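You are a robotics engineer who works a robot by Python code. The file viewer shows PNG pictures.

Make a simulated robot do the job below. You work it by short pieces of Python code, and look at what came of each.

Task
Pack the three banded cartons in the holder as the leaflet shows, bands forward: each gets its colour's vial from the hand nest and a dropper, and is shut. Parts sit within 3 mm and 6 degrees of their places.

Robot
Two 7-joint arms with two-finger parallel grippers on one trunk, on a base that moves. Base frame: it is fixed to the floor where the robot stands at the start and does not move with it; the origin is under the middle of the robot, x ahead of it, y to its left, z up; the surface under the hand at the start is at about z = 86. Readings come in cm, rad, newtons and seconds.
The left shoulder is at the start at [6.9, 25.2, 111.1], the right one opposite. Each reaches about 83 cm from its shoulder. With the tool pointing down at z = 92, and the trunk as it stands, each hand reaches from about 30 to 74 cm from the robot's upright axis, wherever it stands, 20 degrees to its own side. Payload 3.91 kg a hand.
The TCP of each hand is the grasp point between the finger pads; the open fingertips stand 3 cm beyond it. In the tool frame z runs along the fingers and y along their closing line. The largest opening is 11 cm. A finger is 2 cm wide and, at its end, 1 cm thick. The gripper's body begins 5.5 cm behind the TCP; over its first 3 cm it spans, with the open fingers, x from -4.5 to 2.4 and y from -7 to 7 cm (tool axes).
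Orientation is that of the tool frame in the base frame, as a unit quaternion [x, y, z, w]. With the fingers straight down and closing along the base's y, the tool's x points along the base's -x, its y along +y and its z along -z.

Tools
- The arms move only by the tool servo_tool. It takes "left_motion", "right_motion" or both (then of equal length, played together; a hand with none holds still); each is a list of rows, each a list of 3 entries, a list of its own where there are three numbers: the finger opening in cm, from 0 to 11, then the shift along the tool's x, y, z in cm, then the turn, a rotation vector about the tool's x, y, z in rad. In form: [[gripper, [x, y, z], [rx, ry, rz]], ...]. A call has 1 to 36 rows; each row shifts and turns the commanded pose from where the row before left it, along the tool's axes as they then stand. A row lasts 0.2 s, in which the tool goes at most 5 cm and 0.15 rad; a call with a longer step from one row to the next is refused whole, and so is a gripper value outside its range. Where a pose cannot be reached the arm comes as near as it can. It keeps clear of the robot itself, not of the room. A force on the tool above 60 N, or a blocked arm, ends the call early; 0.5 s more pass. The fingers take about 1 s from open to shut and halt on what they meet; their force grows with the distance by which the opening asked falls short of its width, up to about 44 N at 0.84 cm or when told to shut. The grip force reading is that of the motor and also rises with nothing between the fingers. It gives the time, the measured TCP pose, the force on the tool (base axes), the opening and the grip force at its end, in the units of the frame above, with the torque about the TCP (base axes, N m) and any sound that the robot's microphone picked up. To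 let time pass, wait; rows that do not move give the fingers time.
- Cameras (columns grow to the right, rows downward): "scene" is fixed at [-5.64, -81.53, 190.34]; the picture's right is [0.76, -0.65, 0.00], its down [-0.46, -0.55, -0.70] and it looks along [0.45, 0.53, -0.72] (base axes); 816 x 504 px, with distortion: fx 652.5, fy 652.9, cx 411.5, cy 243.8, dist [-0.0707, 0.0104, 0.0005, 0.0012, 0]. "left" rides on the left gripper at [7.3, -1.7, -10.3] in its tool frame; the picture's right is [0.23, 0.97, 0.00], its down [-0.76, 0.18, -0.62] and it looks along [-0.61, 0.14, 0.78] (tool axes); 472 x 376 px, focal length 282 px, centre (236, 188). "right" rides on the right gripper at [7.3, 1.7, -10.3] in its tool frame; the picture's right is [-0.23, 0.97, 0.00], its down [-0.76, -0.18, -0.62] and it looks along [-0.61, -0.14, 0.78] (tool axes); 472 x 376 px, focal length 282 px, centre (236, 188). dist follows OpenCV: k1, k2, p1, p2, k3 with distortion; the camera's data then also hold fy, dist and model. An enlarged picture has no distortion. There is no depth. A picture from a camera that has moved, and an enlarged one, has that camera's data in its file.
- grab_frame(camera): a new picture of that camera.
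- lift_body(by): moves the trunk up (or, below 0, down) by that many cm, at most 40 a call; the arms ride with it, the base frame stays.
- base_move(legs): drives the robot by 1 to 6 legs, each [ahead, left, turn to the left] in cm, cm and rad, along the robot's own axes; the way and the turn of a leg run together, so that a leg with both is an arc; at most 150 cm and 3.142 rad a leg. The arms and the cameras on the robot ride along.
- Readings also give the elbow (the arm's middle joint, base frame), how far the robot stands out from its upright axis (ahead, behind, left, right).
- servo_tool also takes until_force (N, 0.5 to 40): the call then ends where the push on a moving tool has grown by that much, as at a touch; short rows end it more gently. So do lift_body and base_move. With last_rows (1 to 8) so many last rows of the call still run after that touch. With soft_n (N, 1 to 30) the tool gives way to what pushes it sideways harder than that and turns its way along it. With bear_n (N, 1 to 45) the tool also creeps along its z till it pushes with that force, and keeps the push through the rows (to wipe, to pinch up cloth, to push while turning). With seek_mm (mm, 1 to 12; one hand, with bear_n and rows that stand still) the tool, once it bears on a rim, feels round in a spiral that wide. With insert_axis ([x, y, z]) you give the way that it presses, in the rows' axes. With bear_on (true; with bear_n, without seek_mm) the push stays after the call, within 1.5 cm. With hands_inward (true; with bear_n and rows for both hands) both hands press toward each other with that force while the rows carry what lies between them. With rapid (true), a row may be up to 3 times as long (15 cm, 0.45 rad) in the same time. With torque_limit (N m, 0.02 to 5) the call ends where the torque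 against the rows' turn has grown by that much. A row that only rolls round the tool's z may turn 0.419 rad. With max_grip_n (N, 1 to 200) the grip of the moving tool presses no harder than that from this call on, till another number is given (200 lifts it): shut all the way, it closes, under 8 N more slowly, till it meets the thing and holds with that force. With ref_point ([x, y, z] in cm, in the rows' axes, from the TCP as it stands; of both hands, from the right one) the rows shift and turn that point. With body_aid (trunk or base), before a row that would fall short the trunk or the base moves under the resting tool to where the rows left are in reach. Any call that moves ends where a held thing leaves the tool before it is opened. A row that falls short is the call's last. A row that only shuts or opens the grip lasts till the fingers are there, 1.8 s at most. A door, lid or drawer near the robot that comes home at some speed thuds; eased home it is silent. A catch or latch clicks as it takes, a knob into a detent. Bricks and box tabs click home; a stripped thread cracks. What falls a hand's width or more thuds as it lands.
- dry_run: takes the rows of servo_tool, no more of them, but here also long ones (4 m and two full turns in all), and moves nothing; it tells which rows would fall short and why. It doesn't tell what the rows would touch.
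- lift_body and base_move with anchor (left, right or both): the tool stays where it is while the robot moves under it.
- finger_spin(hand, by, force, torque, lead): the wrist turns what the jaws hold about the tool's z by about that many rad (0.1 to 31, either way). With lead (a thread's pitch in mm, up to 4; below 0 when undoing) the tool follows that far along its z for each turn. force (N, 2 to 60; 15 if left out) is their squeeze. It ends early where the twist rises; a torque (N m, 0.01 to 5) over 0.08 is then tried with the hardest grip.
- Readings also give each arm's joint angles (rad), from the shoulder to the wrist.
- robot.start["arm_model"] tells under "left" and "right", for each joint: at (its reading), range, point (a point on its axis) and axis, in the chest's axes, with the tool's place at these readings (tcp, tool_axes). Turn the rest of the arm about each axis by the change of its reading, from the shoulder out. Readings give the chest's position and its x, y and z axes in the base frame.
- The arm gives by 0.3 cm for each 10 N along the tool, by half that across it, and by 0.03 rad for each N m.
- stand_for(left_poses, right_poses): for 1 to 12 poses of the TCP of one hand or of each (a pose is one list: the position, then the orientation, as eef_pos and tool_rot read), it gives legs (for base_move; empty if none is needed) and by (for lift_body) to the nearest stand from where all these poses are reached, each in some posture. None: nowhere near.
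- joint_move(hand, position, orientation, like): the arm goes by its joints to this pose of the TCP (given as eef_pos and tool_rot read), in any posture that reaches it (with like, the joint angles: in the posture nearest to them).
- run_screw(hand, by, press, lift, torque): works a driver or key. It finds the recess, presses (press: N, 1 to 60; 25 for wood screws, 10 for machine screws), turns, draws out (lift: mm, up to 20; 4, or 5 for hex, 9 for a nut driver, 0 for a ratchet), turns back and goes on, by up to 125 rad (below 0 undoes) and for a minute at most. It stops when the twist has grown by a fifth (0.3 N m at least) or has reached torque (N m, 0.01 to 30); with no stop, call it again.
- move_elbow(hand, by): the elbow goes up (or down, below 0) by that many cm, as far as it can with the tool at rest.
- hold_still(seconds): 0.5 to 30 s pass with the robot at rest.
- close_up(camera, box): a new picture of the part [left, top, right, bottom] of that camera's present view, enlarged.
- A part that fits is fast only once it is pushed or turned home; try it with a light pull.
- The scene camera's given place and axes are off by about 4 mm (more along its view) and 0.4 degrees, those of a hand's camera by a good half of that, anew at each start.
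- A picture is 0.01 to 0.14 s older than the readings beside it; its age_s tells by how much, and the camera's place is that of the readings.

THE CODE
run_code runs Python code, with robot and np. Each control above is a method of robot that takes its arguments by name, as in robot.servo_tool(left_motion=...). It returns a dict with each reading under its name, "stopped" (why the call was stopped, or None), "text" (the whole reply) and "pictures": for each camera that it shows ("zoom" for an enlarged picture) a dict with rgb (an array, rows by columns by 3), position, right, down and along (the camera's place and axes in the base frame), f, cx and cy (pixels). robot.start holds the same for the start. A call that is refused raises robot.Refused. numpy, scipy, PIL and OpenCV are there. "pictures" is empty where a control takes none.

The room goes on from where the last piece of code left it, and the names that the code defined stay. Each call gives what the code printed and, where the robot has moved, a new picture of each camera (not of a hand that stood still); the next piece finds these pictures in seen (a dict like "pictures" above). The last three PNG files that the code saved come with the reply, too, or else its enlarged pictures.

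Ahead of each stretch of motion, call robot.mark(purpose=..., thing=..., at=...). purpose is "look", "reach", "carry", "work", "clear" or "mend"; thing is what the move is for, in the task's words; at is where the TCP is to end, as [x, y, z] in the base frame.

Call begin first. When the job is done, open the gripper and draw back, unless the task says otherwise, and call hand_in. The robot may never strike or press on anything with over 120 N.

Request:
begin()

```text
The code runs in /workdir/runs/start0.
time_s: 0.0
left_eef_pos: [43.19, 2.31, 122.31]
left_tool_rot: [-0.001, 1.0, -0.001, 0.001]
left_ft_force: [0.0, 0.6, -0.3]
left_moment: [0.01, 0.02, 0.04]
left_gripper_width: 10.98
left_grasp_force: 0.0
left_joint angles: [2.623, 0.211, -1.358, 1.422, -1.056, 1.937, -1.775]
left_elbow: [34.68, 29.38, 128.92]
right_eef_pos: [32.7, -40.6, 116.18]
right_tool_rot: [0.0, 1.0, 0.0, 0.0]
right_ft_force: [0.2, -1.0, -0.3]
right_moment: [-0.02, -0.04, -0.01]
right_gripper_width: 10.98
right_grasp_force: 0.0
right_joint angles: [0.66, 1.974, 0.396, 2.047, -0.939, 1.834, -2.527]
right_elbow: [7.53, -55.61, 125.53]
trunk travel left (down, up): [-37.5, 13.9]
robot x, y, heading: [-0.03, -0.26, -0.004]
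stands out: [47.7, 30.0, 36.3, 63.3]
chest position: [5.16, -0.06, 112.01]
chest axes: [[0.8749, 0.0, -0.4843], [0.0, 1.0, 0.0], [0.4843, 0.0, 0.8749]]
at 0 s; pictures: scene, right, left
```

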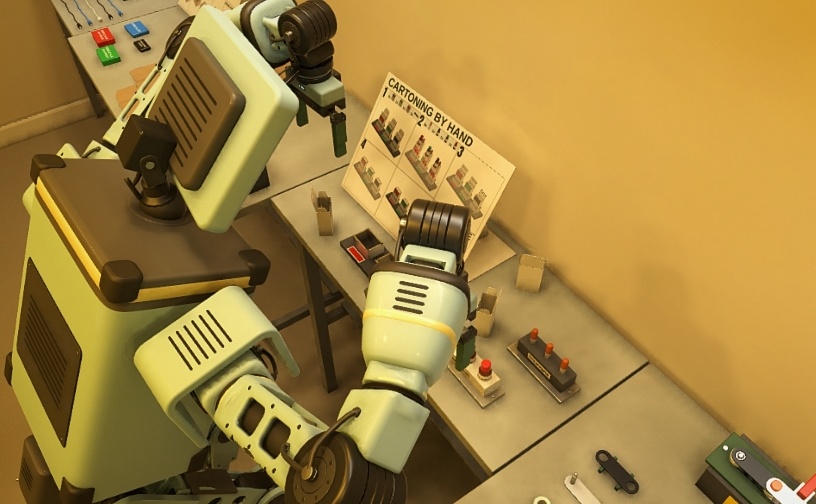

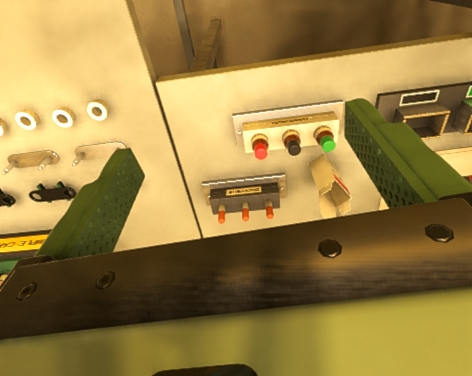

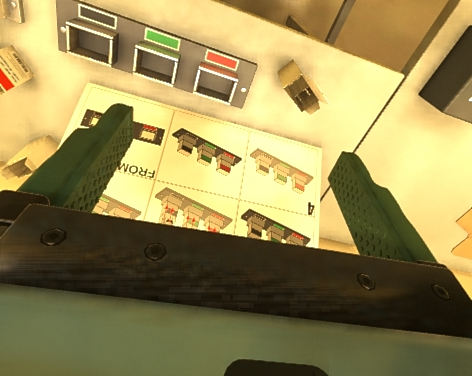

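```python
print(robot.start.keys())
for k,v in robot.start['pictures'].items():
    print(k,{kk:(vv if kk!='rgb' else vv.shape) for kk,vv in v.items()})
print(robot.start['arm_model'])
r=robot.close_up(camera='scene',box=[330,60,530,260])
r=robot.close_up(camera='scene',box=[430,240,600,420])
r=robot.close_up(camera='scene',box=[290,170,420,290])
print(r['text'])
```

```text
dict_keys(['stopped', 'text', 'time_s', 'left_eef_pos', 'left_tool_rot', 'left_ft_force', 'left_moment', 'left_gripper_width', 'left_grasp_force', 'left_joint angles', 'left_elbow', 'right_eef_pos', 'right_tool_rot', 'right_ft_force', 'right_moment', 'right_gripper_width', 'right_grasp_force', 'right_joint angles', 'right_elbow', 'trunk travel left (down, up)', 'robot x, y, heading', 'stands out', 'chest position', 'chest axes', 'pictures', 'arm_model'])
scene {'position': array([ -5.64, -81.53, 190.34]), 'right': array([ 0.7641, -0.6451,  0.    ]), 'down': array([-0.4629, -0.5482, -0.6966]), 'along': array([ 0.4494,  0.5322, -0.7175]), 'f': 652.5, 'cx': 411.5, 'cy': 243.8, 'fy': 652.9, 'dist': array([-0.0707,  0.0104,  0.0005,  0.0012,  0.    ]), 'model': 'radial', 'age_s': 0.118, 'rgb': (504, 816, 3)}
right {'position': array([ 25.44, -38.79, 126.35]), 'right': array([2.274e-01, 9.738e-01, 3.000e-04]), 'down': array([ 0.7621, -0.1782,  0.6224]), 'along': array([ 0.6062, -0.1413, -0.7826]), 'f': 281.5, 'cx': 236.0, 'cy': 188.0, 'age_s': 0.026, 'rgb': (376, 472, 3)}
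left {'position': array([ 35.83,   0.46, 132.66]), 'right': array([-2.275e-01,  9.738e-01, -2.000e-04]), 'down': array([0.7611, 0.1779, 0.6237]), 'along': array([ 0.6074,  0.1417, -0.7817]), 'f': 281.5, 'cx': 236.0, 'cy': 188.0, 'age_s': 0.053, 'rgb': (376, 472, 3)}
{'left': {'at': [2.62393, 0.21188, -1.35822, 1.42175, -1.05645, 1.93766, -1.77448], 'range': [[-1.15192, 2.96706], [-0.40143, 2.56563], [-2.56563, 2.56563], [0.03491, 2.51327], [-2.86234, 2.86234], [-2.00713, 2.00713], [-3.00197, 3.00197]], 'point': [[2.0, 18.2, 0.0], [2.0, 25.2, 0.0], [6.83, 27.3, 8.48], [17.86, 29.33, 29.12], [19.24, 21.4, 35.51], [19.06, 2.31, 43.99], [21.73, 2.31, 39.19]], 'axis': [[0.0, -1.0, 0.0], [-0.8689, 0.0, 0.4949], [-0.4839, -0.2104, -0.8495], [0.8713, -0.2063, -0.4452], [0.0088, 0.9138, -0.4062], [0.8558, 0.2032, 0.4758], [-0.486, 0.0006, 0.8739]], 'slides': [False, False, False, False, False, False, False], 'tcp': [28.29, 2.3, 27.39], 'tool_axes': [[-0.8739, -0.001, -0.486], [-0.0005, 1.0, -0.001], [0.486, -0.0006, -0.8739]]}, 'right': {'at': [0.66061, 1.97344, 0.39532, 2.04692, -0.93951, 1.83417, -2.52793], 'range': [[-1.15192, 2.96706], [-0.40143, 2.56563], [-2.56563, 2.56563], [0.03491, 2.51327], [-2.86234, 2.86234], [-2.00713, 2.00713], [-3.00197, 3.00197]], 'point': [[2.0, -18.2, 0.0], [2.0, -25.2, 0.0], [-0.4, -34.39, 3.09], [-4.47, -55.36, 12.84], [1.14, -52.15, 20.82], [12.94, -40.53, 33.57], [15.6, -40.53, 28.76]], 'axis': [[0.0, -1.0, 0.0], [-0.7897, 0.0, -0.6136], [-0.2405, -0.92, 0.3095], [-0.8251, 0.3617, 0.4341], [0.5646, 0.5559, 0.6101], [-0.5037, 0.8177, -0.2789], [0.4843, 0.0, -0.8749]], 'slides': [False, False, False, False, False, False, False], 'tcp': [22.14, -40.54, 16.94], 'tool_axes': [[-0.8749, 0.0001, -0.4843], [0.0001, 1.0, 0.0], [0.4843, 0.0, -0.8749]]}}
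4.18 times; it has an f, cx and cy of its own
at 0 s; pictures: 002_zoom.png, 003_zoom.png, 004_zoom.png
```

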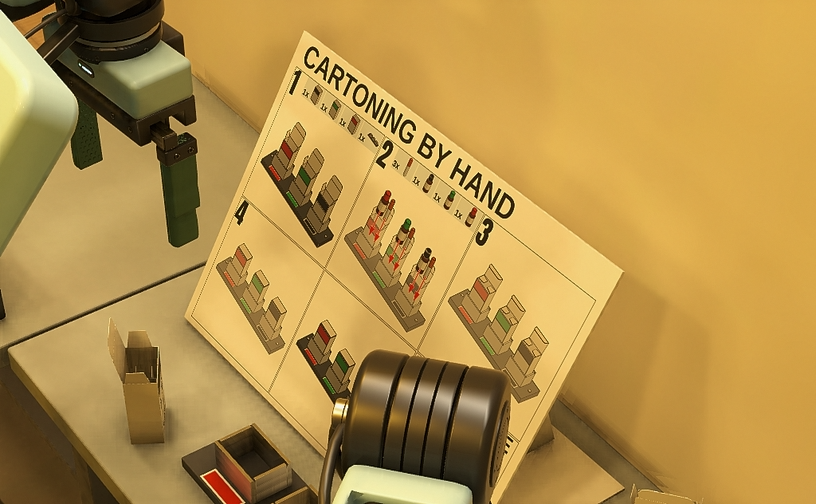

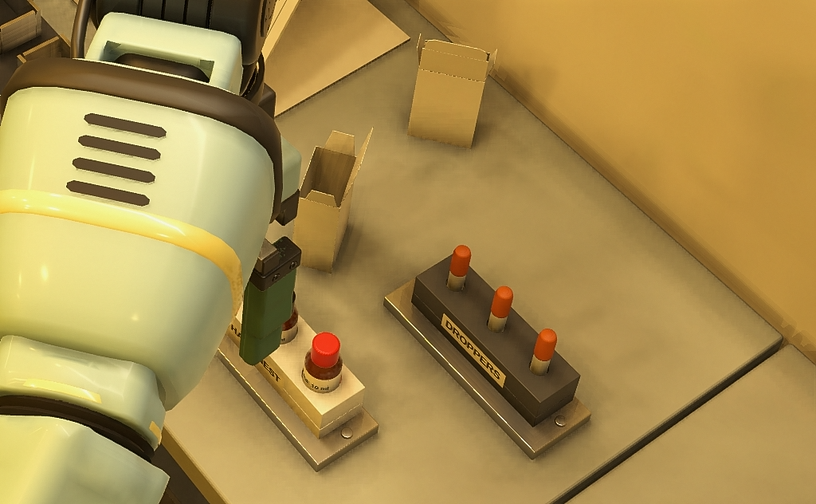

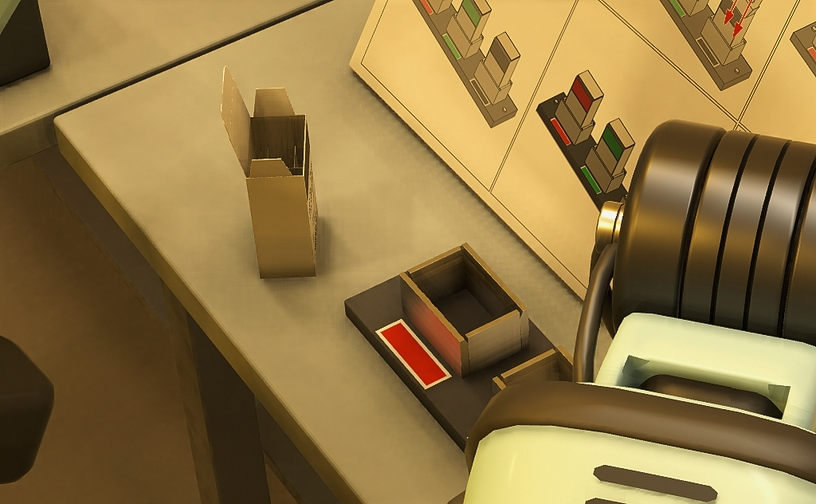

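```python
r=robot.close_up(camera='scene',box=[360,75,450,165])
r=robot.close_up(camera='scene',box=[395,105,485,195])
r=robot.close_up(camera='scene',box=[430,135,520,225])
print(r['text'])
```

```text
5.57 times; it has an f, cx and cy of its own
at 0 s; pictures: 005_zoom.png, 006_zoom.png, 007_zoom.png
```

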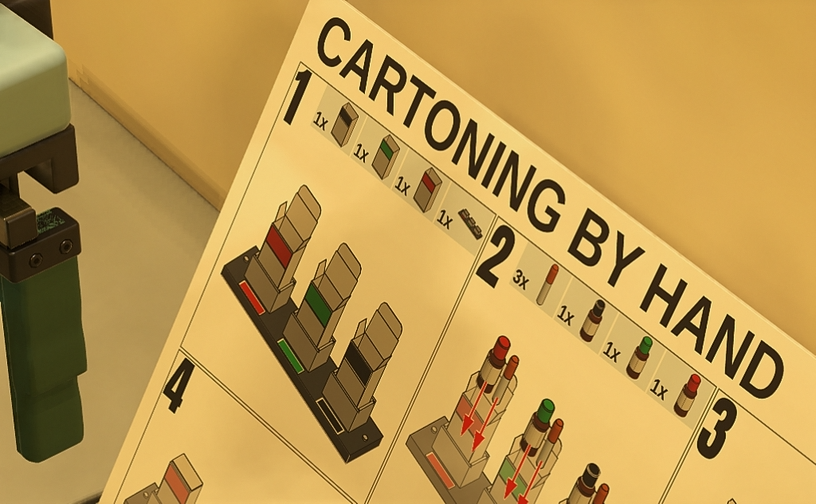

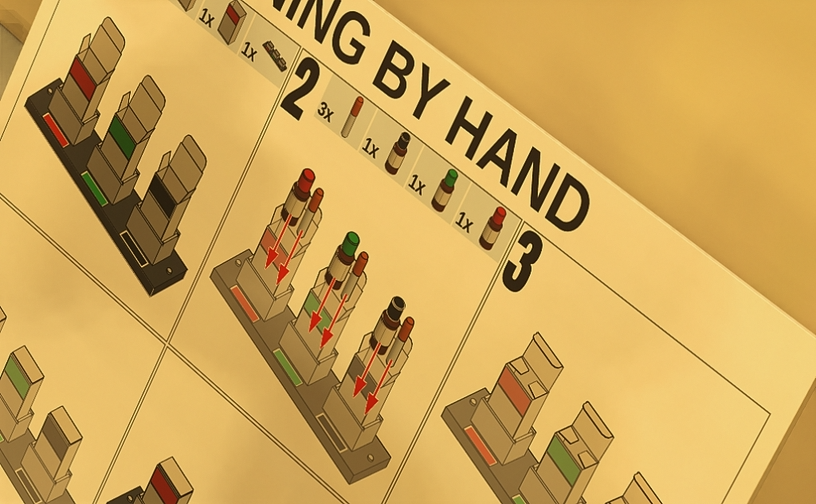

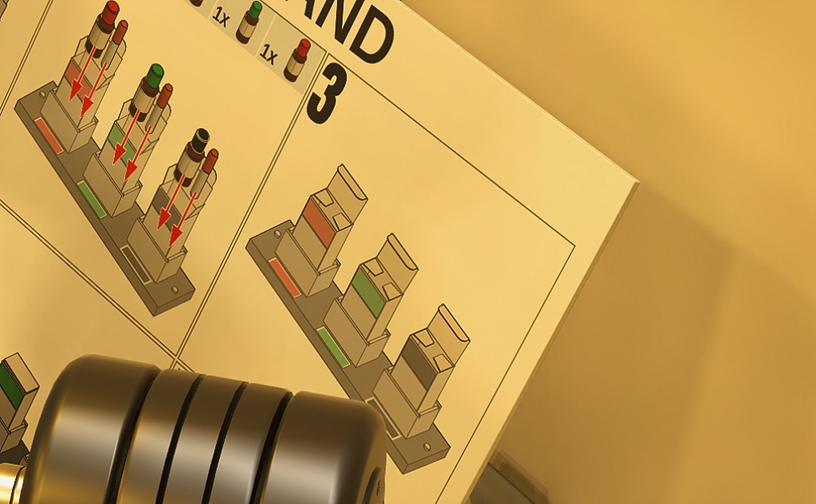

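```python
r=robot.close_up(camera='left',box=[160,110,330,250])
r=robot.close_up(camera='left',box=[60,80,200,230])
r=robot.close_up(camera='left',box=[40,0,270,130])
print(r['text'])
```

```text
2.05 times; it has an f, cx and cy of its own
at 0 s; pictures: 008_zoom.png, 009_zoom.png, 010_zoom.png
```

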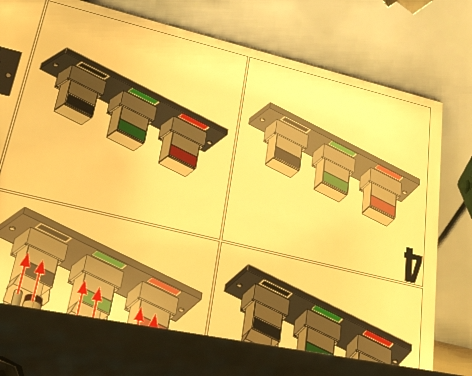

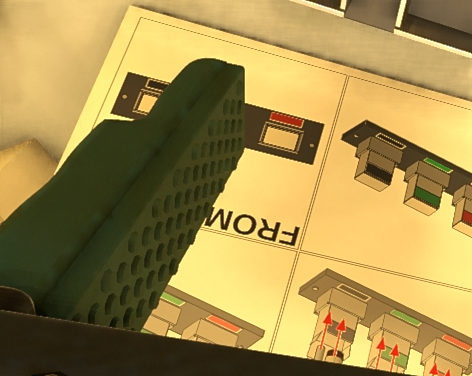

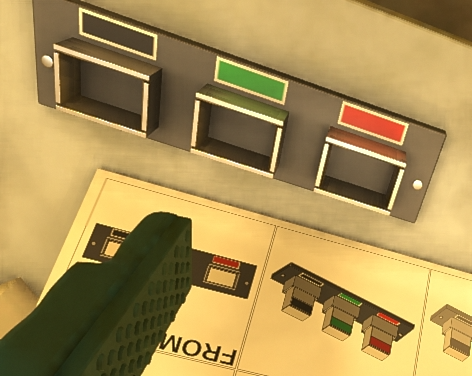

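```python
import cv2
from PIL import Image
from scipy.spatial.transform import Rotation as Rot
def save(img,name,scale=1):
    im=Image.fromarray(np.asarray(img).astype(np.uint8))
    if scale!=1: im=im.resize((int(im.width*scale),int(im.height*scale)),Image.LANCZOS)
    im.save(name)
def zoom(cam,box):
    return robot.close_up(camera=cam,box=[int(b) for b in box])['pictures']['zoom']
def ray(p,u,v):
    fy=p.get('fy',p['f'])
    x=(u-p['cx'])/p['f']; y=(v-p['cy'])/fy
    if p.get('dist') is not None and np.any(p['dist']):
        K=np.array([[p['f'],0,p['cx']],[0,fy,p['cy']],[0,0,1]])
        x,y=cv2.undistortPoints(np.array([[[u,v]]],float),K,np.array(p['dist'])).ravel()
    d=np.array(p['right'])*x+np.array(p['down'])*y+np.array(p['along'])
    return np.array(p['position'],float),d/np.linalg.norm(d)
def onz(p,u,v,z):
    o,d=ray(p,u,v); return o+d*(z-o[2])/d[2]
def proj(p,P):
    P=np.atleast_2d(np.array(P,float))-p['position']
    c=np.stack([P@p['right'],P@p['down'],P@p['along']],1)
    fy=p.get('fy',p['f'])
    K=np.array([[p['f'],0,p['cx']],[0,fy,p['cy']],[0,0,1]])
    d=np.array(p['dist']) if p.get('dist') is not None else np.zeros(5)
    uv,_=cv2.projectPoints(c,np.zeros(3),np.zeros(3),K,d)
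    return uv.reshape(-1,2)
def tri(*obs):
    A=np.zeros((3,3));b=np.zeros(3);rs=[]
    for p,u,v in obs:
        o,d=ray(p,u,v);M=np.eye(3)-np.outer(d,d);A+=M;b+=M@o;rs.append((o,d))
    X=np.linalg.solve(A,b)
    return X,[float(np.linalg.norm(np.cross(X-o,d))) for o,d in rs]
Z={}
Z['r1']=zoom('right',[290,140,380,225])
Z['r2']=zoom('right',[225,95,350,170])
Z['r3']=zoom('right',[195,160,295,235])
for k in Z: print({kk:(vv if kk!='rgb' else vv.shape) for kk,vv in Z[k].items()})
```

```text
{'position': array([ 25.44, -38.79, 126.35]), 'right': array([2.274e-01, 9.738e-01, 3.000e-04]), 'down': array([ 0.7621, -0.1782,  0.6224]), 'along': array([ 0.6062, -0.1413, -0.7826]), 'f': 1245.3, 'cx': -201.9, 'cy': 212.3, 'age_s': 0.026, 'rgb': (376, 472, 3)}
{'position': array([ 25.44, -38.79, 126.35]), 'right': array([2.274e-01, 9.738e-01, 3.000e-04]), 'down': array([ 0.7621, -0.1782,  0.6224]), 'along': array([ 0.6062, -0.1413, -0.7826]), 'f': 1063.0, 'cx': 41.5, 'cy': 397.6, 'age_s': 0.026, 'rgb': (376, 472, 3)}
{'position': array([ 25.44, -38.79, 126.35]), 'right': array([2.274e-01, 9.738e-01, 3.000e-04]), 'down': array([ 0.7621, -0.1782,  0.6224]), 'along': array([ 0.6062, -0.1413, -0.7826]), 'f': 1328.8, 'cx': 193.5, 'cy': 143.2, 'age_s': 0.026, 'rgb': (376, 472, 3)}
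at 0 s; pictures: 011_zoom.png, 012_zoom.png, 013_zoom.png
```

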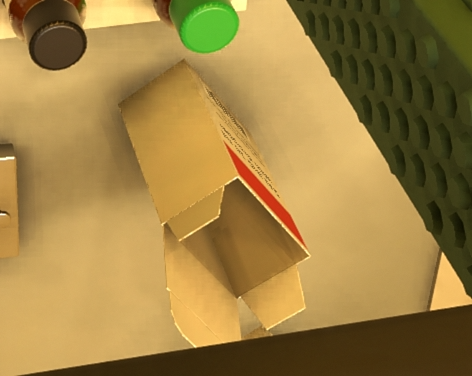

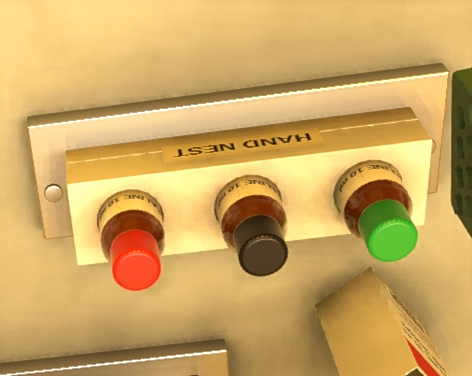

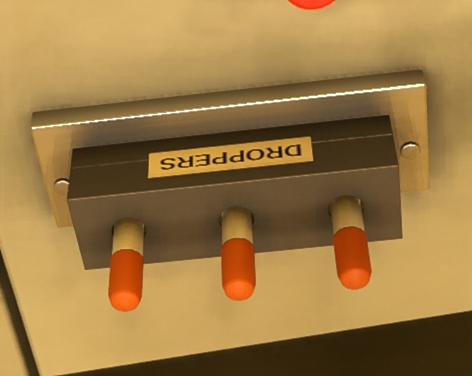

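```python
Z['l1']=zoom('left',[262,50,342,120])
Z['l2']=zoom('left',[0,35,70,105])
Z['l3']=zoom('left',[0,120,80,200])
```

```text
at 0 s; pictures: 014_zoom.png, 015_zoom.png, 016_zoom.png
```

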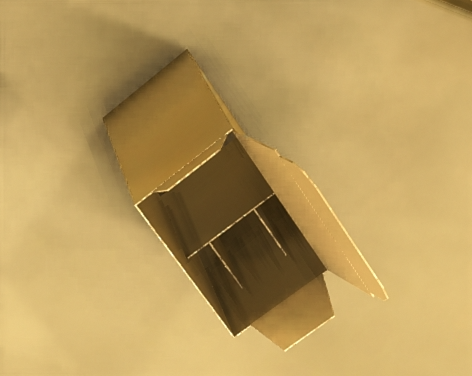

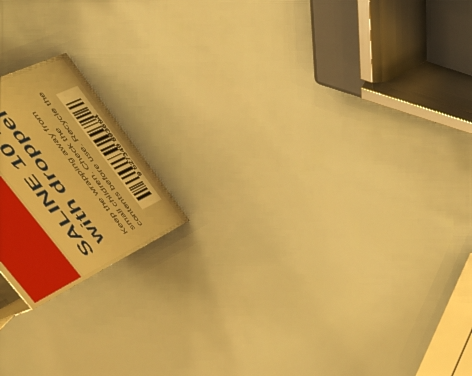

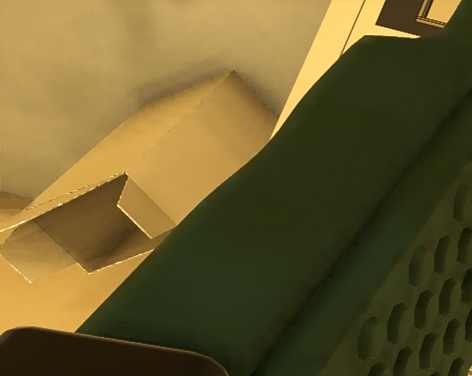

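```python
Z['s1']=zoom('scene',[285,180,365,245])
Z['s2']=zoom('scene',[450,275,530,345])
Z['s3']=zoom('scene',[495,240,570,305])
```

```text
at 0 s; pictures: 017_zoom.png, 018_zoom.png, 019_zoom.png
```

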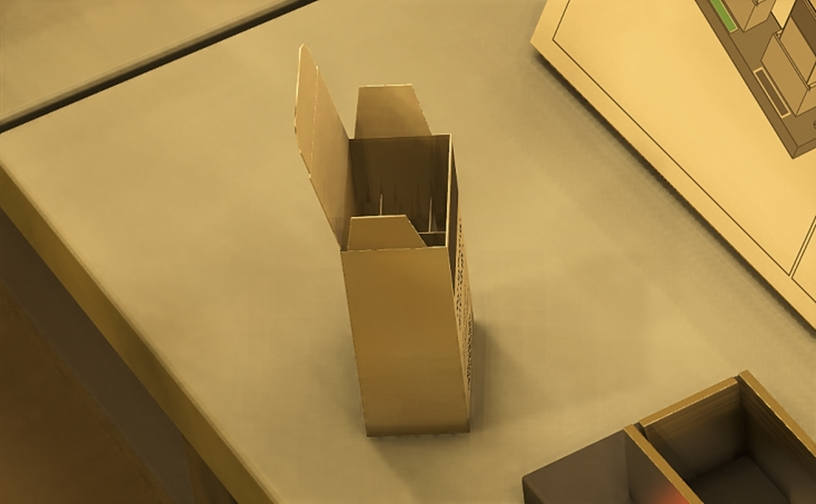

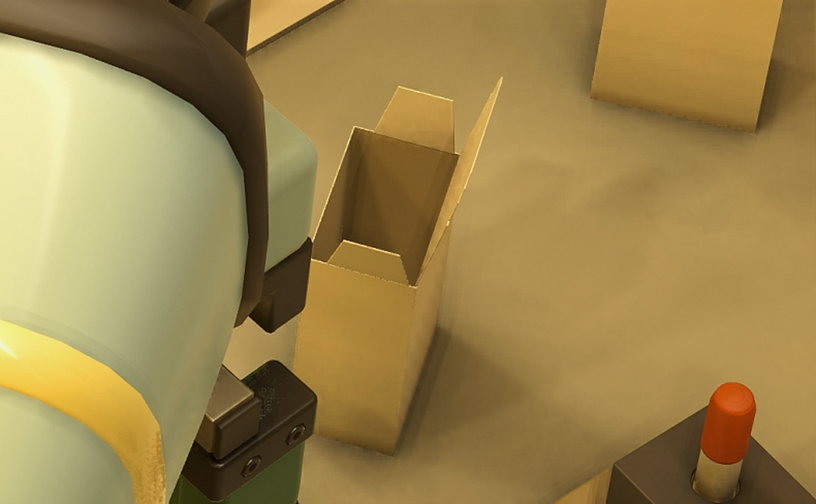

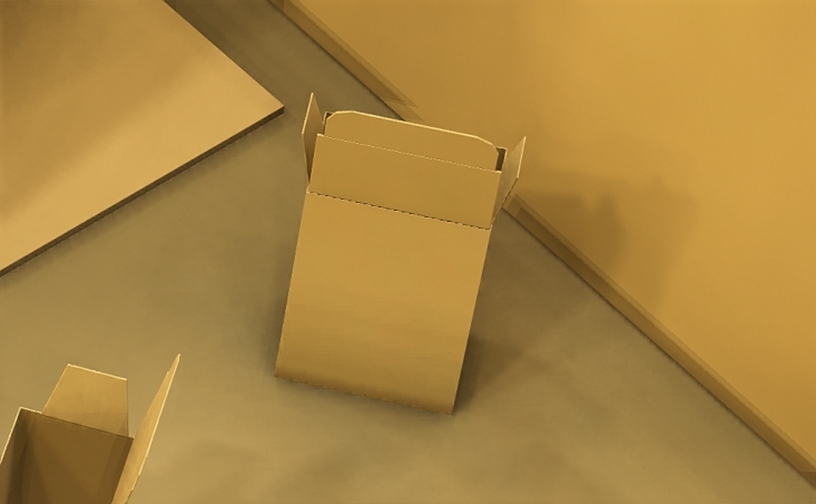

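```python
np.set_printoptions(precision=2,suppress=True,linewidth=150)
s1,l1=Z['s1'],Z['l1']
prs={'bot front near':((470,432),(103,119)),'bot back near':((367,436),(188,50)),'top front near':((447,247),(135,206)),'top back near':((342,251),(231,130)),'top back far':((350,139),(326,272)),'top front far':((450,134),(235,336))}
PA={}
for k,(a,b) in prs.items():
    X,e=tri((s1,*a),(l1,*b));PA[k]=X;print(k,X,np.round(e,2))
s2,r1=Z['s2'],Z['r1']
prs={'bot back near':((393,455),(119,105)),'top back near':((416,287),(162,224)),'top front near':((311,260),(238,177)),'top front far':((354,127),(310,256)),'top back far':((458,154),(240,297))}
PB={}
for k,(a,b) in prs.items():
    X,e=tri((s2,*a),(r1,*b));PB[k]=X;print(k,X,np.round(e,2))
for uv in [(275,376),(453,414)]: print(onz(Z['s3'],*uv,86))
for uv in [(307,191),(491,229)]: print(onz(Z['s3'],*uv,94))
```

```text
bot front near [47.98 10.04 85.15] [0.23 0.23]
bot back near [45.54 11.83 85.22] [0.24 0.24]
top front near [48.03 10.08 92.54] [0.2 0.2]
top back near [45.59 11.79 92.66] [0.21 0.21]
top back far [48.57 15.75 92.47] [0.21 0.21]
top front far [50.89 14.03 92.47] [0.23 0.23]
bot back near [ 55.82 -32.46  83.85] [0.06 0.06]
top back near [ 55.68 -32.53  91.67] [0.1 0.1]
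top front near [ 54.56 -29.74  91.11] [0.15 0.15]
top front far [ 58.34 -27.43  91.7 ] [0.18 0.18]
top back far [ 59.88 -29.92  91.64] [0.18 0.18]
[ 67.91 -28.15  86.  ]
[ 70.59 -32.16  86.  ]
[ 67.46 -28.46  94.  ]
[ 70.1  -32.41  94.  ]
at 0 s; pictures: none, as the robot has not moved
```

```python
zl=zoom('scene',[330,60,530,260])
# leaflet corners in that zoom
zz=[zoom('scene',[360,85,440,165]),zoom('scene',[395,115,465,195]),zoom('scene',[435,145,505,225]),zoom('scene',[345,140,425,220])]
S0=robot.start['pictures']['scene']
c_bl=onz(zl,186,320,86.0)
print(c_bl)
L0=robot.start['pictures']['left']
print(onz(L0,88,85,86),onz(L0,321,146,86))
src=np.float32([[305,31],[623,271],[186,320]])
for i,z in enumerate(zz): print(z['f'],z['cx'],z['cy'])
a=onz(L0,321,146,85.8); b=onz(L0,88,85,85.8)
ex=(b-a)/np.linalg.norm(b-a)
# top-left corner: on its ray, perpendicular to ex from bl
bl=onz(zl,186,320,85.8)
o,d=ray(zl,305,31); t=((bl-o)@ex)/(d@ex); tl=o+t*d
print(tl,bl,np.linalg.norm(tl-bl))
ey=(bl-tl)/np.linalg.norm(bl-tl)
def rect(z,x0,x1,y0,y1,s=60):
    xs,ys=np.meshgrid(np.arange(x0,x1,1/s),np.arange(y0,y1,1/s))
    P=tl+xs[...,None]*ex+ys[...,None]*ey
    uv=proj(z,P.reshape(-1,3)).reshape(xs.shape+(2,)).astype(np.float32)
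    return cv2.remap(z['rgb'],uv[...,0],uv[...,1],cv2.INTER_CUBIC)
save(rect(zz[1],10,24,2,16),'p2.png');save(rect(zz[2],20,34,2,16),'p3.png');save(rect(zz[3],0,18,11,25),'p4.png')
```

```text
[59.17 21.71 86.  ]
[ 56.55 -19.66  86.  ] [58.51 22.29 86.  ]
4070.8 480.4 995.3
4092.8 291.6 809.8
4092.8 40.1 621.1
4092.8 574.8 652.6
[ 74.46  21.2  112.06] [59.3 21.9 85.8] 30.328498177137387
at 0 s; pictures: p2.png, p3.png, p4.png
```

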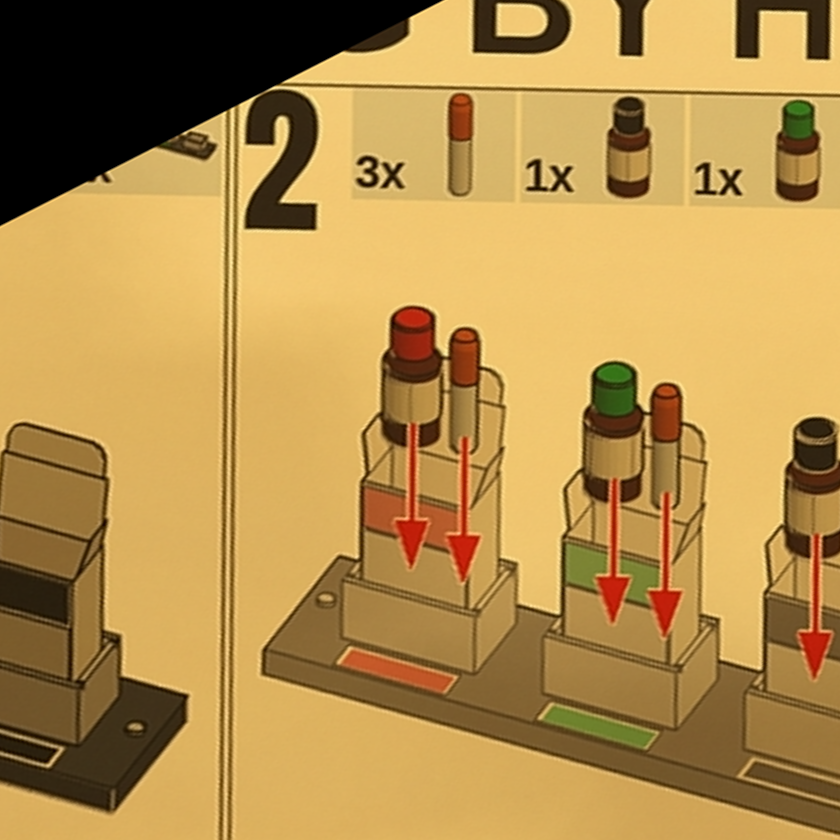

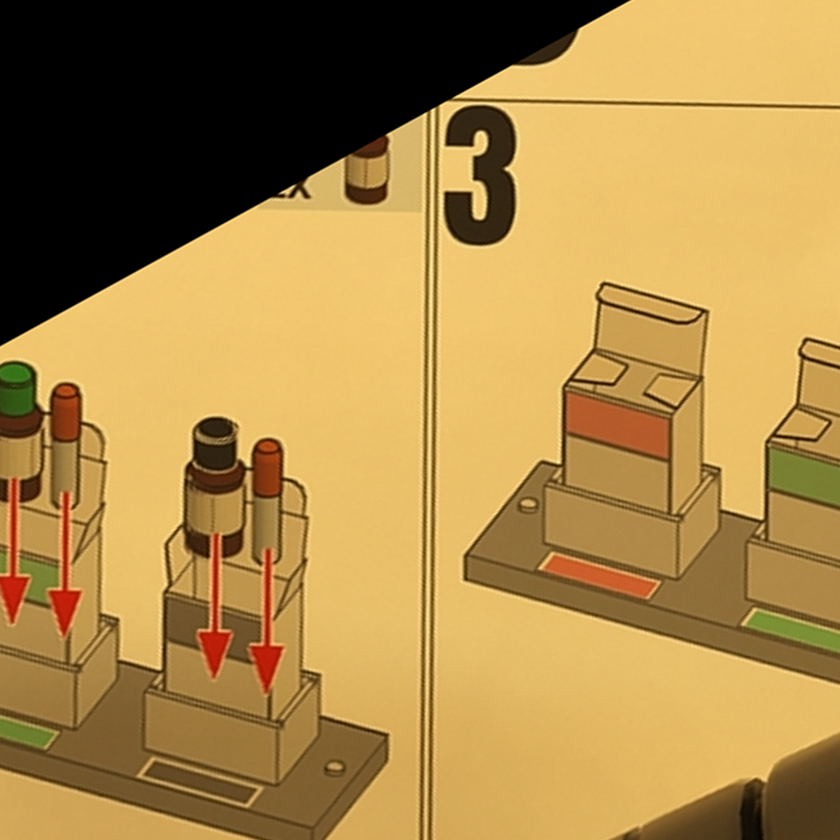

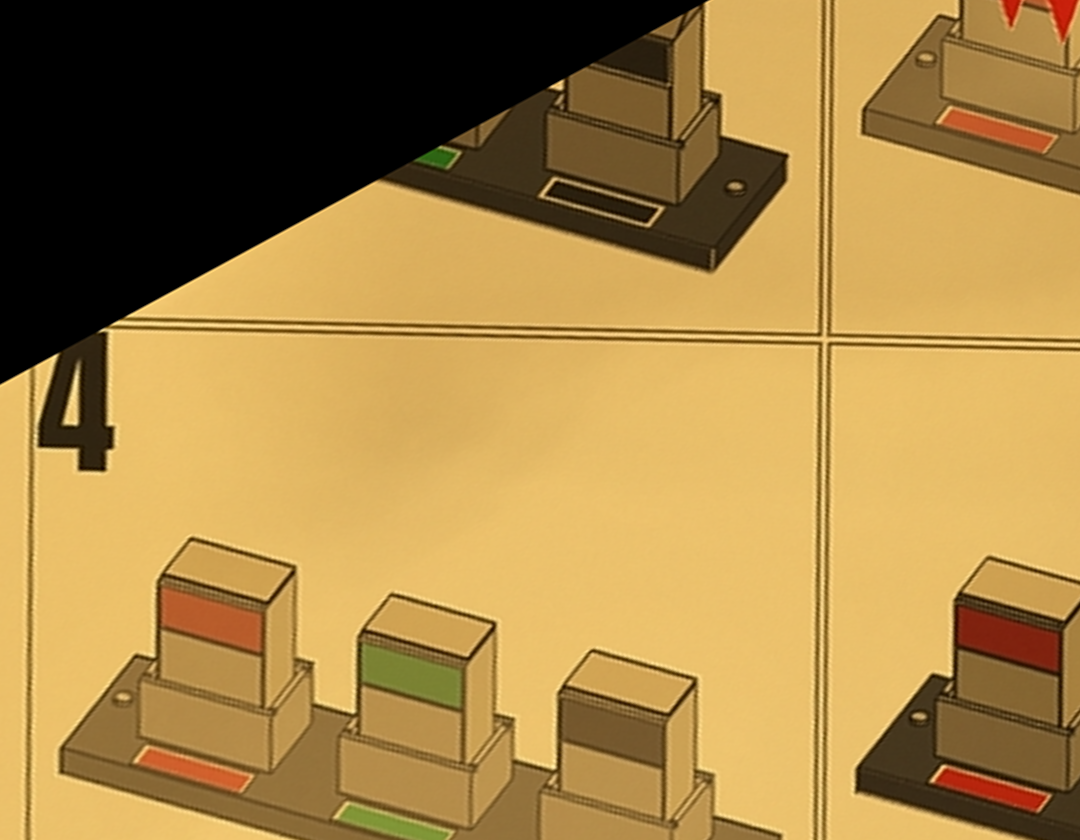

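```python
Z['lh1']=zoom('left',[180,42,262,112])
Z['lh2']=zoom('left',[115,22,197,92])
Z['lh3']=zoom('left',[50,0,132,70])
```

```text
at 0 s; pictures: 025_zoom.png, 026_zoom.png, 027_zoom.png
```

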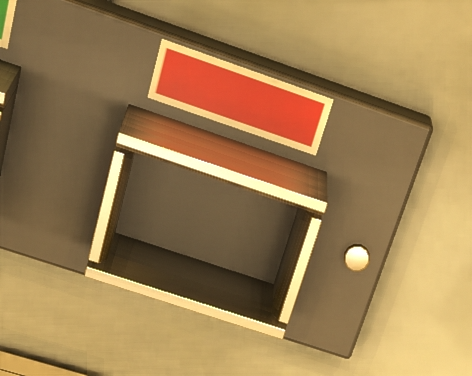

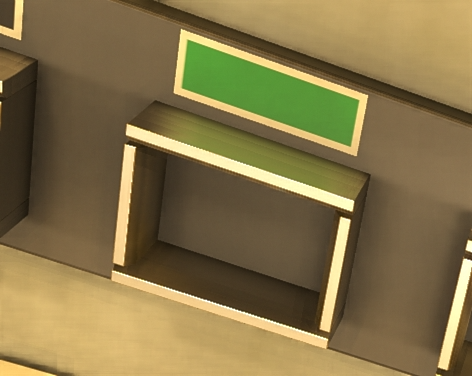

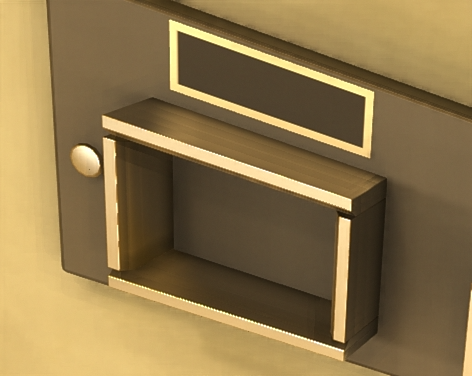

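```python
Z['sh1']=zoom('scene',[330,220,410,285])
Z['rh1']=zoom('right',[372,75,472,150])
Z['sv']=zoom('scene',[440,340,520,415])
```

```text
at 0 s; pictures: 028_zoom.png, 029_zoom.png, 030_zoom.png
```

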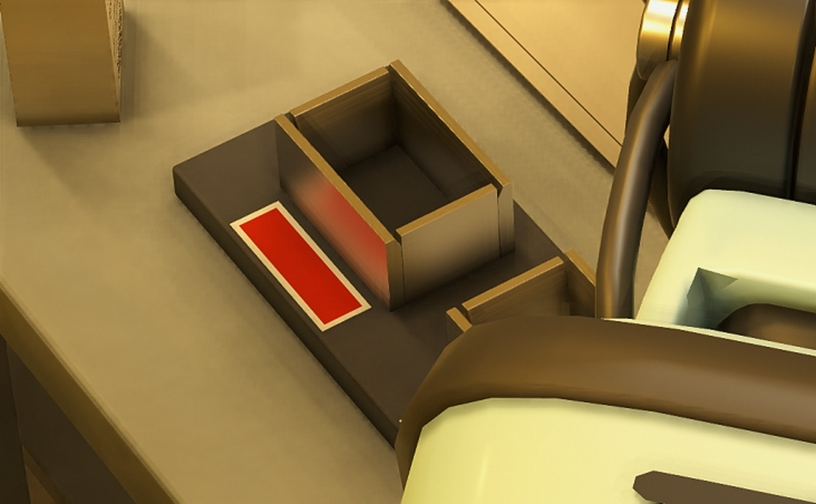

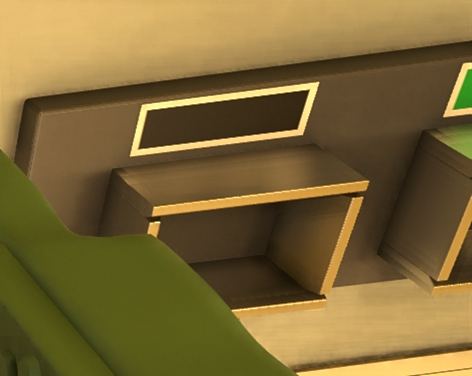

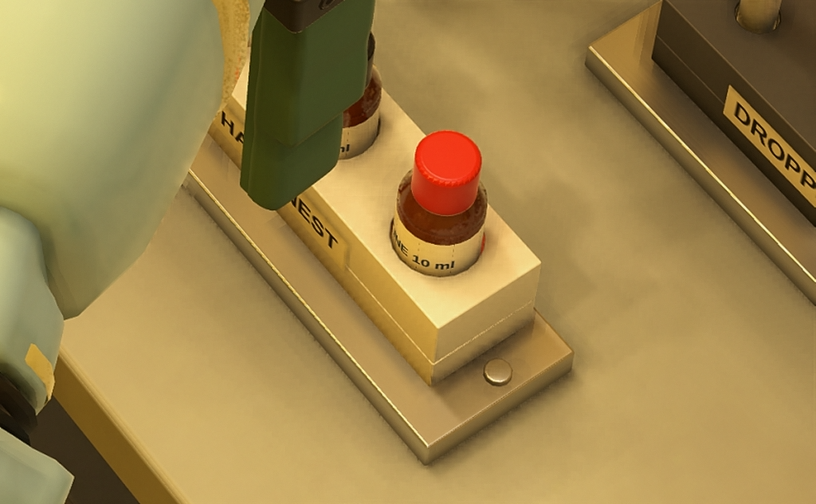

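```python
from scipy.optimize import least_squares
ST=dict(robot.start)
def handpose(r,h): return np.array(r[h+'_eef_pos'],float),Rot.from_quat(r[h+'_tool_rot']).as_matrix()
for k in Z: Z[k]['cam']={'s':'scene','l':'left','r':'right'}[k[0]]
# parameters
PAR={};PRI={}
def par(n,v,s): PAR[n]=float(v);PRI[n]=(float(v),float(s))
for c,(sp,sr) in {'scene':(0.35,0.006),'left':(0.2,0.0035),'right':(0.2,0.0035)}.items():
    for i in range(3): par(f'{c}t{i}',0,sp*(1.6 if (i==2 and c=='scene') else 1)); par(f'{c}r{i}',0,sr)
def corr(p,Q=None):
    Q=Q or PAR; c=p['cam']
    M=np.stack([p['right'],p['down'],p['along']],1)
    t=np.array([Q[f'{c}t{i}'] for i in range(3)]);r=np.array([Q[f'{c}r{i}'] for i in range(3)])
    M2=M@Rot.from_rotvec(r).as_matrix()
    q=dict(p);q['position']=np.array(p['position'])+M@t;q['right'],q['down'],q['along']=M2.T
    return q
par('zt',86,1.0)
par('cw',5,.3);par('cd',3,.3);par('ch',7.4,.5)
par('Ax',48.2,2);par('Ay',12.9,2);par('Aa',np.radians(144),.3)
par('Bx',57,2);par('By',-30,2);par('Ba',np.radians(-63),.3)
par('Cx',70,2);par('Cy',-29,2);par('Ca',np.radians(-146),.3)
par('Hx',50,3);par('Hy',-6,3);par('Ha',0,.2);par('Hp',8,2);par('pw',5.8,1);par('pd',3.8,1);par('pz',3.5,1);par('bz',1,1)
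par('lw',5,1);par('l0',-4,1);par('l1',-2.5,1)
def loc(Q,n,x,y,z):
    a=Q[n+'a'];c,s=np.cos(a),np.sin(a)
    return np.array([Q[n+'x']+c*x-s*y,Q[n+'y']+s*x+c*y,z])
# carton frame: x to the back (lid), y to left (vial side)
def CP(n,sx,sy,top): return lambda Q: loc(Q,n,sx*Q['cd']/2,sy*Q['cw']/2,Q['zt']+top*Q['ch'])
def PK(i,sx,sy): return lambda Q: loc(Q,'H',sx*Q['pd']/2,i*Q['Hp']+sy*Q['pw']/2,Q['zt']+Q['pz'])
def LB(i,sx,sy): return lambda Q: loc(Q,'H',Q['l0'] if sx<0 else Q['l1'],i*Q['Hp']+sy*Q['lw']/2,Q['zt']+Q['bz'])
def FP(n,init):
    if n+'0' not in PAR:
        for i in range(3): par(n+str(i),init[i],5)
    return lambda Q: np.array([Q[n+'0'],Q[n+'1'],Q[n+'2']])
OBS=[]
def ob(k,uv,fn,s=1.5): OBS.append((Z[k],np.array(uv,float),fn,s,k))
for (a,b),c in zip([((470,432),(103,119)),((367,436),(188,50)),((447,247),(135,206)),((342,251),(231,130)),((350,139),(326,272)),((450,134),(235,336))],[(-1,1,0),(1,1,0),(-1,1,1),(1,1,1),(1,-1,1),(-1,-1,1)]):
    ob('s1',a,CP('A',*c));ob('l1',b,CP('A',*c))
for (a,b),c in zip([((393,455),(119,105)),((416,287),(162,224)),((311,260),(238,177)),((354,127),(310,256)),((458,154),(240,297))],[(1,-1,0),(1,-1,1),(-1,-1,1),(-1,1,1),(1,1,1)]):
    ob('s2',a,CP('B',*c));ob('r1',b,CP('B',*c))
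ob('r1',(184,60),CP('B',-1,-1,0));ob('l2',(65,54),CP('B',-1,-1,0));ob('l2',(189,221),CP('B',-1,1,0))
ob('s3',(275,376),CP('C',1,-1,0));ob('s3',(453,414),CP('C',1,1,0));ob('s3',(307,191),CP('C',1,-1,1));ob('s3',(491,229),CP('C',1,1,1))
ob('l3',(232,71),CP('C',1,-1,0),3)
C4=[(-1,-1),(-1,1),(1,1),(1,-1)]
def ob4(k,F,i,uvs):
    for c,uv in zip(C4,uvs):
        if uv: ob(k,uv,F(i,*c))
ob4('lh1',LB,1,[(163,39),(333,99),(316,155),(149,97)]);ob4('sh1',LB,1,[(323,331),(231,224),(278,201),(370,307)])
ob4('lh1',PK,1,[(118,133),(327,202),(283,339),(85,275)]);ob4('sh1',PK,1,[(388,243),(275,117),(397,60),(513,183)])
ob4('lh3',LB,-1,[(169,20),(374,91),(370,157),(170,89)]);ob4('rh1',LB,-1,[(142,105),(319,82),(303,134),(131,156)])
ob4('lh3',PK,-1,[(103,114),(352,199),(344,361),(108,286)]);ob4('rh1',PK,-1,[(153,207),(368,181),(326,306),None])
ob4('lh2',LB,0,[(181,29),(368,95),(358,155),(174,93)]);ob4('rh1',LB,0,[(463,64),None,None,(444,116)])
ob4('lh2',PK,0,[(126,124),(354,200),(327,348),(111,280)])
# nest
ob('sv',(438,329),FP('n1',(43,-45,89)));ob('r2',(70,183),FP('n1',0))
ob('sv',(541,263),FP('n2',(47,-45,89)));ob('r2',(78,265),FP('n2',0))
ob('sv',(448,157),FP('vr',(45,-43,92)));ob('r2',(136,268),FP('vr',0))
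def fproj(p,P):
    d=P-p['position'];z=d@p['along']
    return np.array([p['cx']+p['f']*(d@p['right'])/z,p['cy']+p.get('fy',p['f'])*(d@p['down'])/z])
EXTRA=[]
def solve(show=True,thr=2.0):
    names=list(PAR)
    def res(x):
        Q=dict(zip(names,x));out=[];cache={}
        for p,uv,fn,s,k in OBS:
            if k not in cache: cache[k]=corr(p,Q)
            out+=list((fproj(cache[k],fn(Q))-uv)/s)
        out+=[(Q[n]-PRI[n][0])/PRI[n][1] for n in names]
        out+=[f(Q) for f in EXTRA]
        return np.array(out)
    r=least_squares(res,[PAR[n] for n in names],loss='soft_l1',f_scale=2,x_scale=[min(PRI[n][1],.5) for n in names])
    PAR.update(zip(names,r.x))
    cov=np.linalg.inv(r.jac.T@r.jac);global SD;SD=dict(zip(names,np.sqrt(np.diag(cov))))
    e=r.fun[:2*len(OBS)].reshape(-1,2)
    print('rms',np.sqrt((e**2).mean()))
    for o,ee in zip(OBS,e):
        if np.linalg.norm(ee)>thr: print('  big',o[4],o[1],ee*o[3])
    if show: print('; '.join(f'{n} {PAR[n]:.3f}±{SD[n]:.3f}' for n in names))
solve()
```

```text
rms 0.5017147214997008
scenet0 -0.172±0.274; scener0 0.001±0.002; scenet1 -0.026±0.281; scener1 -0.003±0.002; scenet2 0.043±0.445; scener2 -0.002±0.002; leftt0 0.046±0.177; leftr0 -0.001±0.003; leftt1 -0.016±0.164; leftr1 -0.000±0.002; leftt2 -0.018±0.155; leftr2 0.000±0.002; rightt0 -0.065±0.164; rightr0 0.001±0.003; rightt1 0.073±0.157; rightr1 -0.002±0.003; rightt2 0.060±0.153; rightr2 -0.001±0.002; zt 85.790±0.278; cw 4.788±0.031; cd 2.909±0.024; ch 7.392±0.051; Ax 47.858±0.200; Ay 12.830±0.242; Aa 2.503±0.006; Bx 55.773±0.211; By -30.389±0.166; Ba -1.025±0.006; Cx 70.451±0.269; Cy -28.657±0.184; Ca -2.549±0.012; Hx 49.932±0.191; Hy -8.279±0.174; Ha -0.092±0.003; Hp 9.039±0.044; pw 5.957±0.034; pd 4.103±0.028; pz 3.992±0.055; bz 1.250±0.051; lw 5.011±0.030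; l0 -4.014±0.026; l1 -2.430±0.022; n10 44.037±0.202; n11 -42.157±0.184; n12 89.560±0.301; n20 47.471±0.212; n21 -42.584±0.188; n22 89.828±0.299; vr0 45.862±0.208; vr1 -40.192±0.179; vr2 93.628±0.291
at 0 s; pictures: none, as the robot has not moved
```

```python
S0=dict(robot.start['pictures']['scene']);S0['cam']='scene';S0c=corr(S0)
zt=PAR['zt']
for n,uv in {'back right corner':(648,362),'back edge':(560,287),'front right':(492,470),'front left':(271,199),'stand corner':(514,255)}.items(): print(n,onz(S0c,*uv,zt))
zl['cam']='scene';zlc=corr(zl)
bl=onz(zlc,186,320,zt);o,d=ray(zlc,305,31); t=((bl-o)@ex)/(d@ex); tl=o+t*d
o,d=ray(zlc,623,271);print('leaflet',bl,tl,o+d*(tl[2]-o[2])/d[2])
def Rdown(yaw,pitch=0,roll=0):
    # yaw about base z; pitch>0 : fingers point forward
    return (Rot.from_euler('z',yaw)*Rot.from_euler('y',-pitch)*Rot.from_euler('x',roll)*Rot.from_quat([0,1,0,0])).as_matrix()
def quat(R): return Rot.from_matrix(R).as_quat().tolist()
CUR={'left':handpose(ST,'left'),'right':handpose(ST,'right')}
for h,P,y in [('right',(55.8,-30.4,93.7),PAR['Ba']),('right',(70.45,-28.7,93.7),PAR['Ca']),('right',(70.45,-28.7,93.7),PAR['Ca']+np.pi),('right',(49.9,-8.3,95),-0.09),('right',(49.9,-8.3,95),np.pi-0.09),('right',(50.8,0.7,95),-0.09),('left',(47.9,12.8,93.7),PAR['Aa']),('left',(49.1,-17.3,95),-0.09)]:
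    r=robot.stand_for(**{h+'_poses':[list(P)+quat(Rdown(y))]})
    print(h,P,round(y,2),r['text'])
```

```text
back right corner [ 74.01 -56.76  85.79]
back edge [ 75.41 -33.24  85.79]
front right [ 35.85 -52.77  85.79]
front left [43.39 29.88 85.79]
stand corner [ 74.69 -20.55  85.79]
leaflet [59.03 22.55 85.79] [ 74.2   21.84 112.1 ] [ 71.31 -20.25 112.1 ]
right (55.8, -30.4, 93.7) -1.03 legs: []
by: 0.0
right (70.45, -28.7, 93.7) -2.55 legs: [[15.0, 0.0, 0.0]]
by: 0.0
right (70.45, -28.7, 93.7) 0.59 legs: [[15.0, 0.0, 0.0]]
by: 0.0
right (49.9, -8.3, 95) -0.09 legs: []
by: 0.0
right (49.9, -8.3, 95) 3.05 legs: []
by: 0.0
right (50.8, 0.7, 95) -0.09 legs: []
by: 0.0
left (47.9, 12.8, 93.7) 2.5 legs: []
by: 0.0
left (49.1, -17.3, 95) -0.09 legs: [[7.5, -7.5, 0.0]]
by: 0.0
at 0 s; pictures: scene
```

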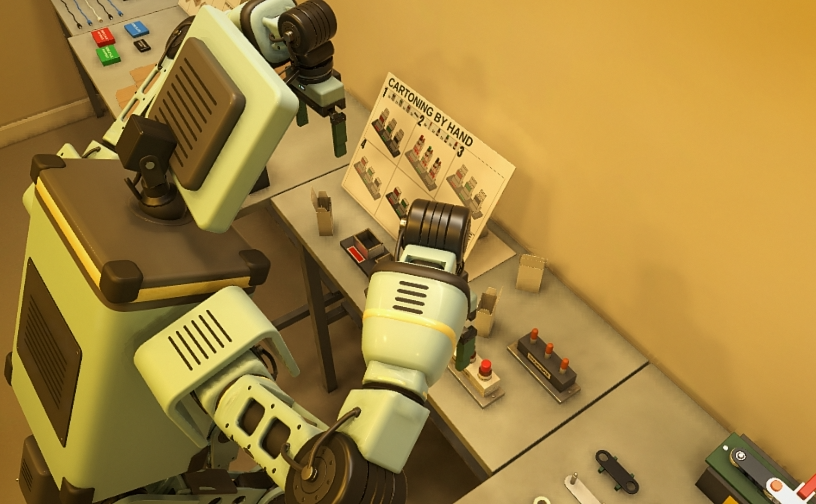

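```python
Z['sg']=zoom('scene',[275,60,365,165]);Z['sg']['cam']='scene'
Z['sw']=zoom('scene',[490,220,670,380]);Z['sw']['cam']='scene'
Z['sw2']=zoom('scene',[300,0,420,120]);Z['sw2']['cam']='scene'
```

```text
at 0 s; pictures: 040_zoom.png, 041_zoom.png, 042_zoom.png
```

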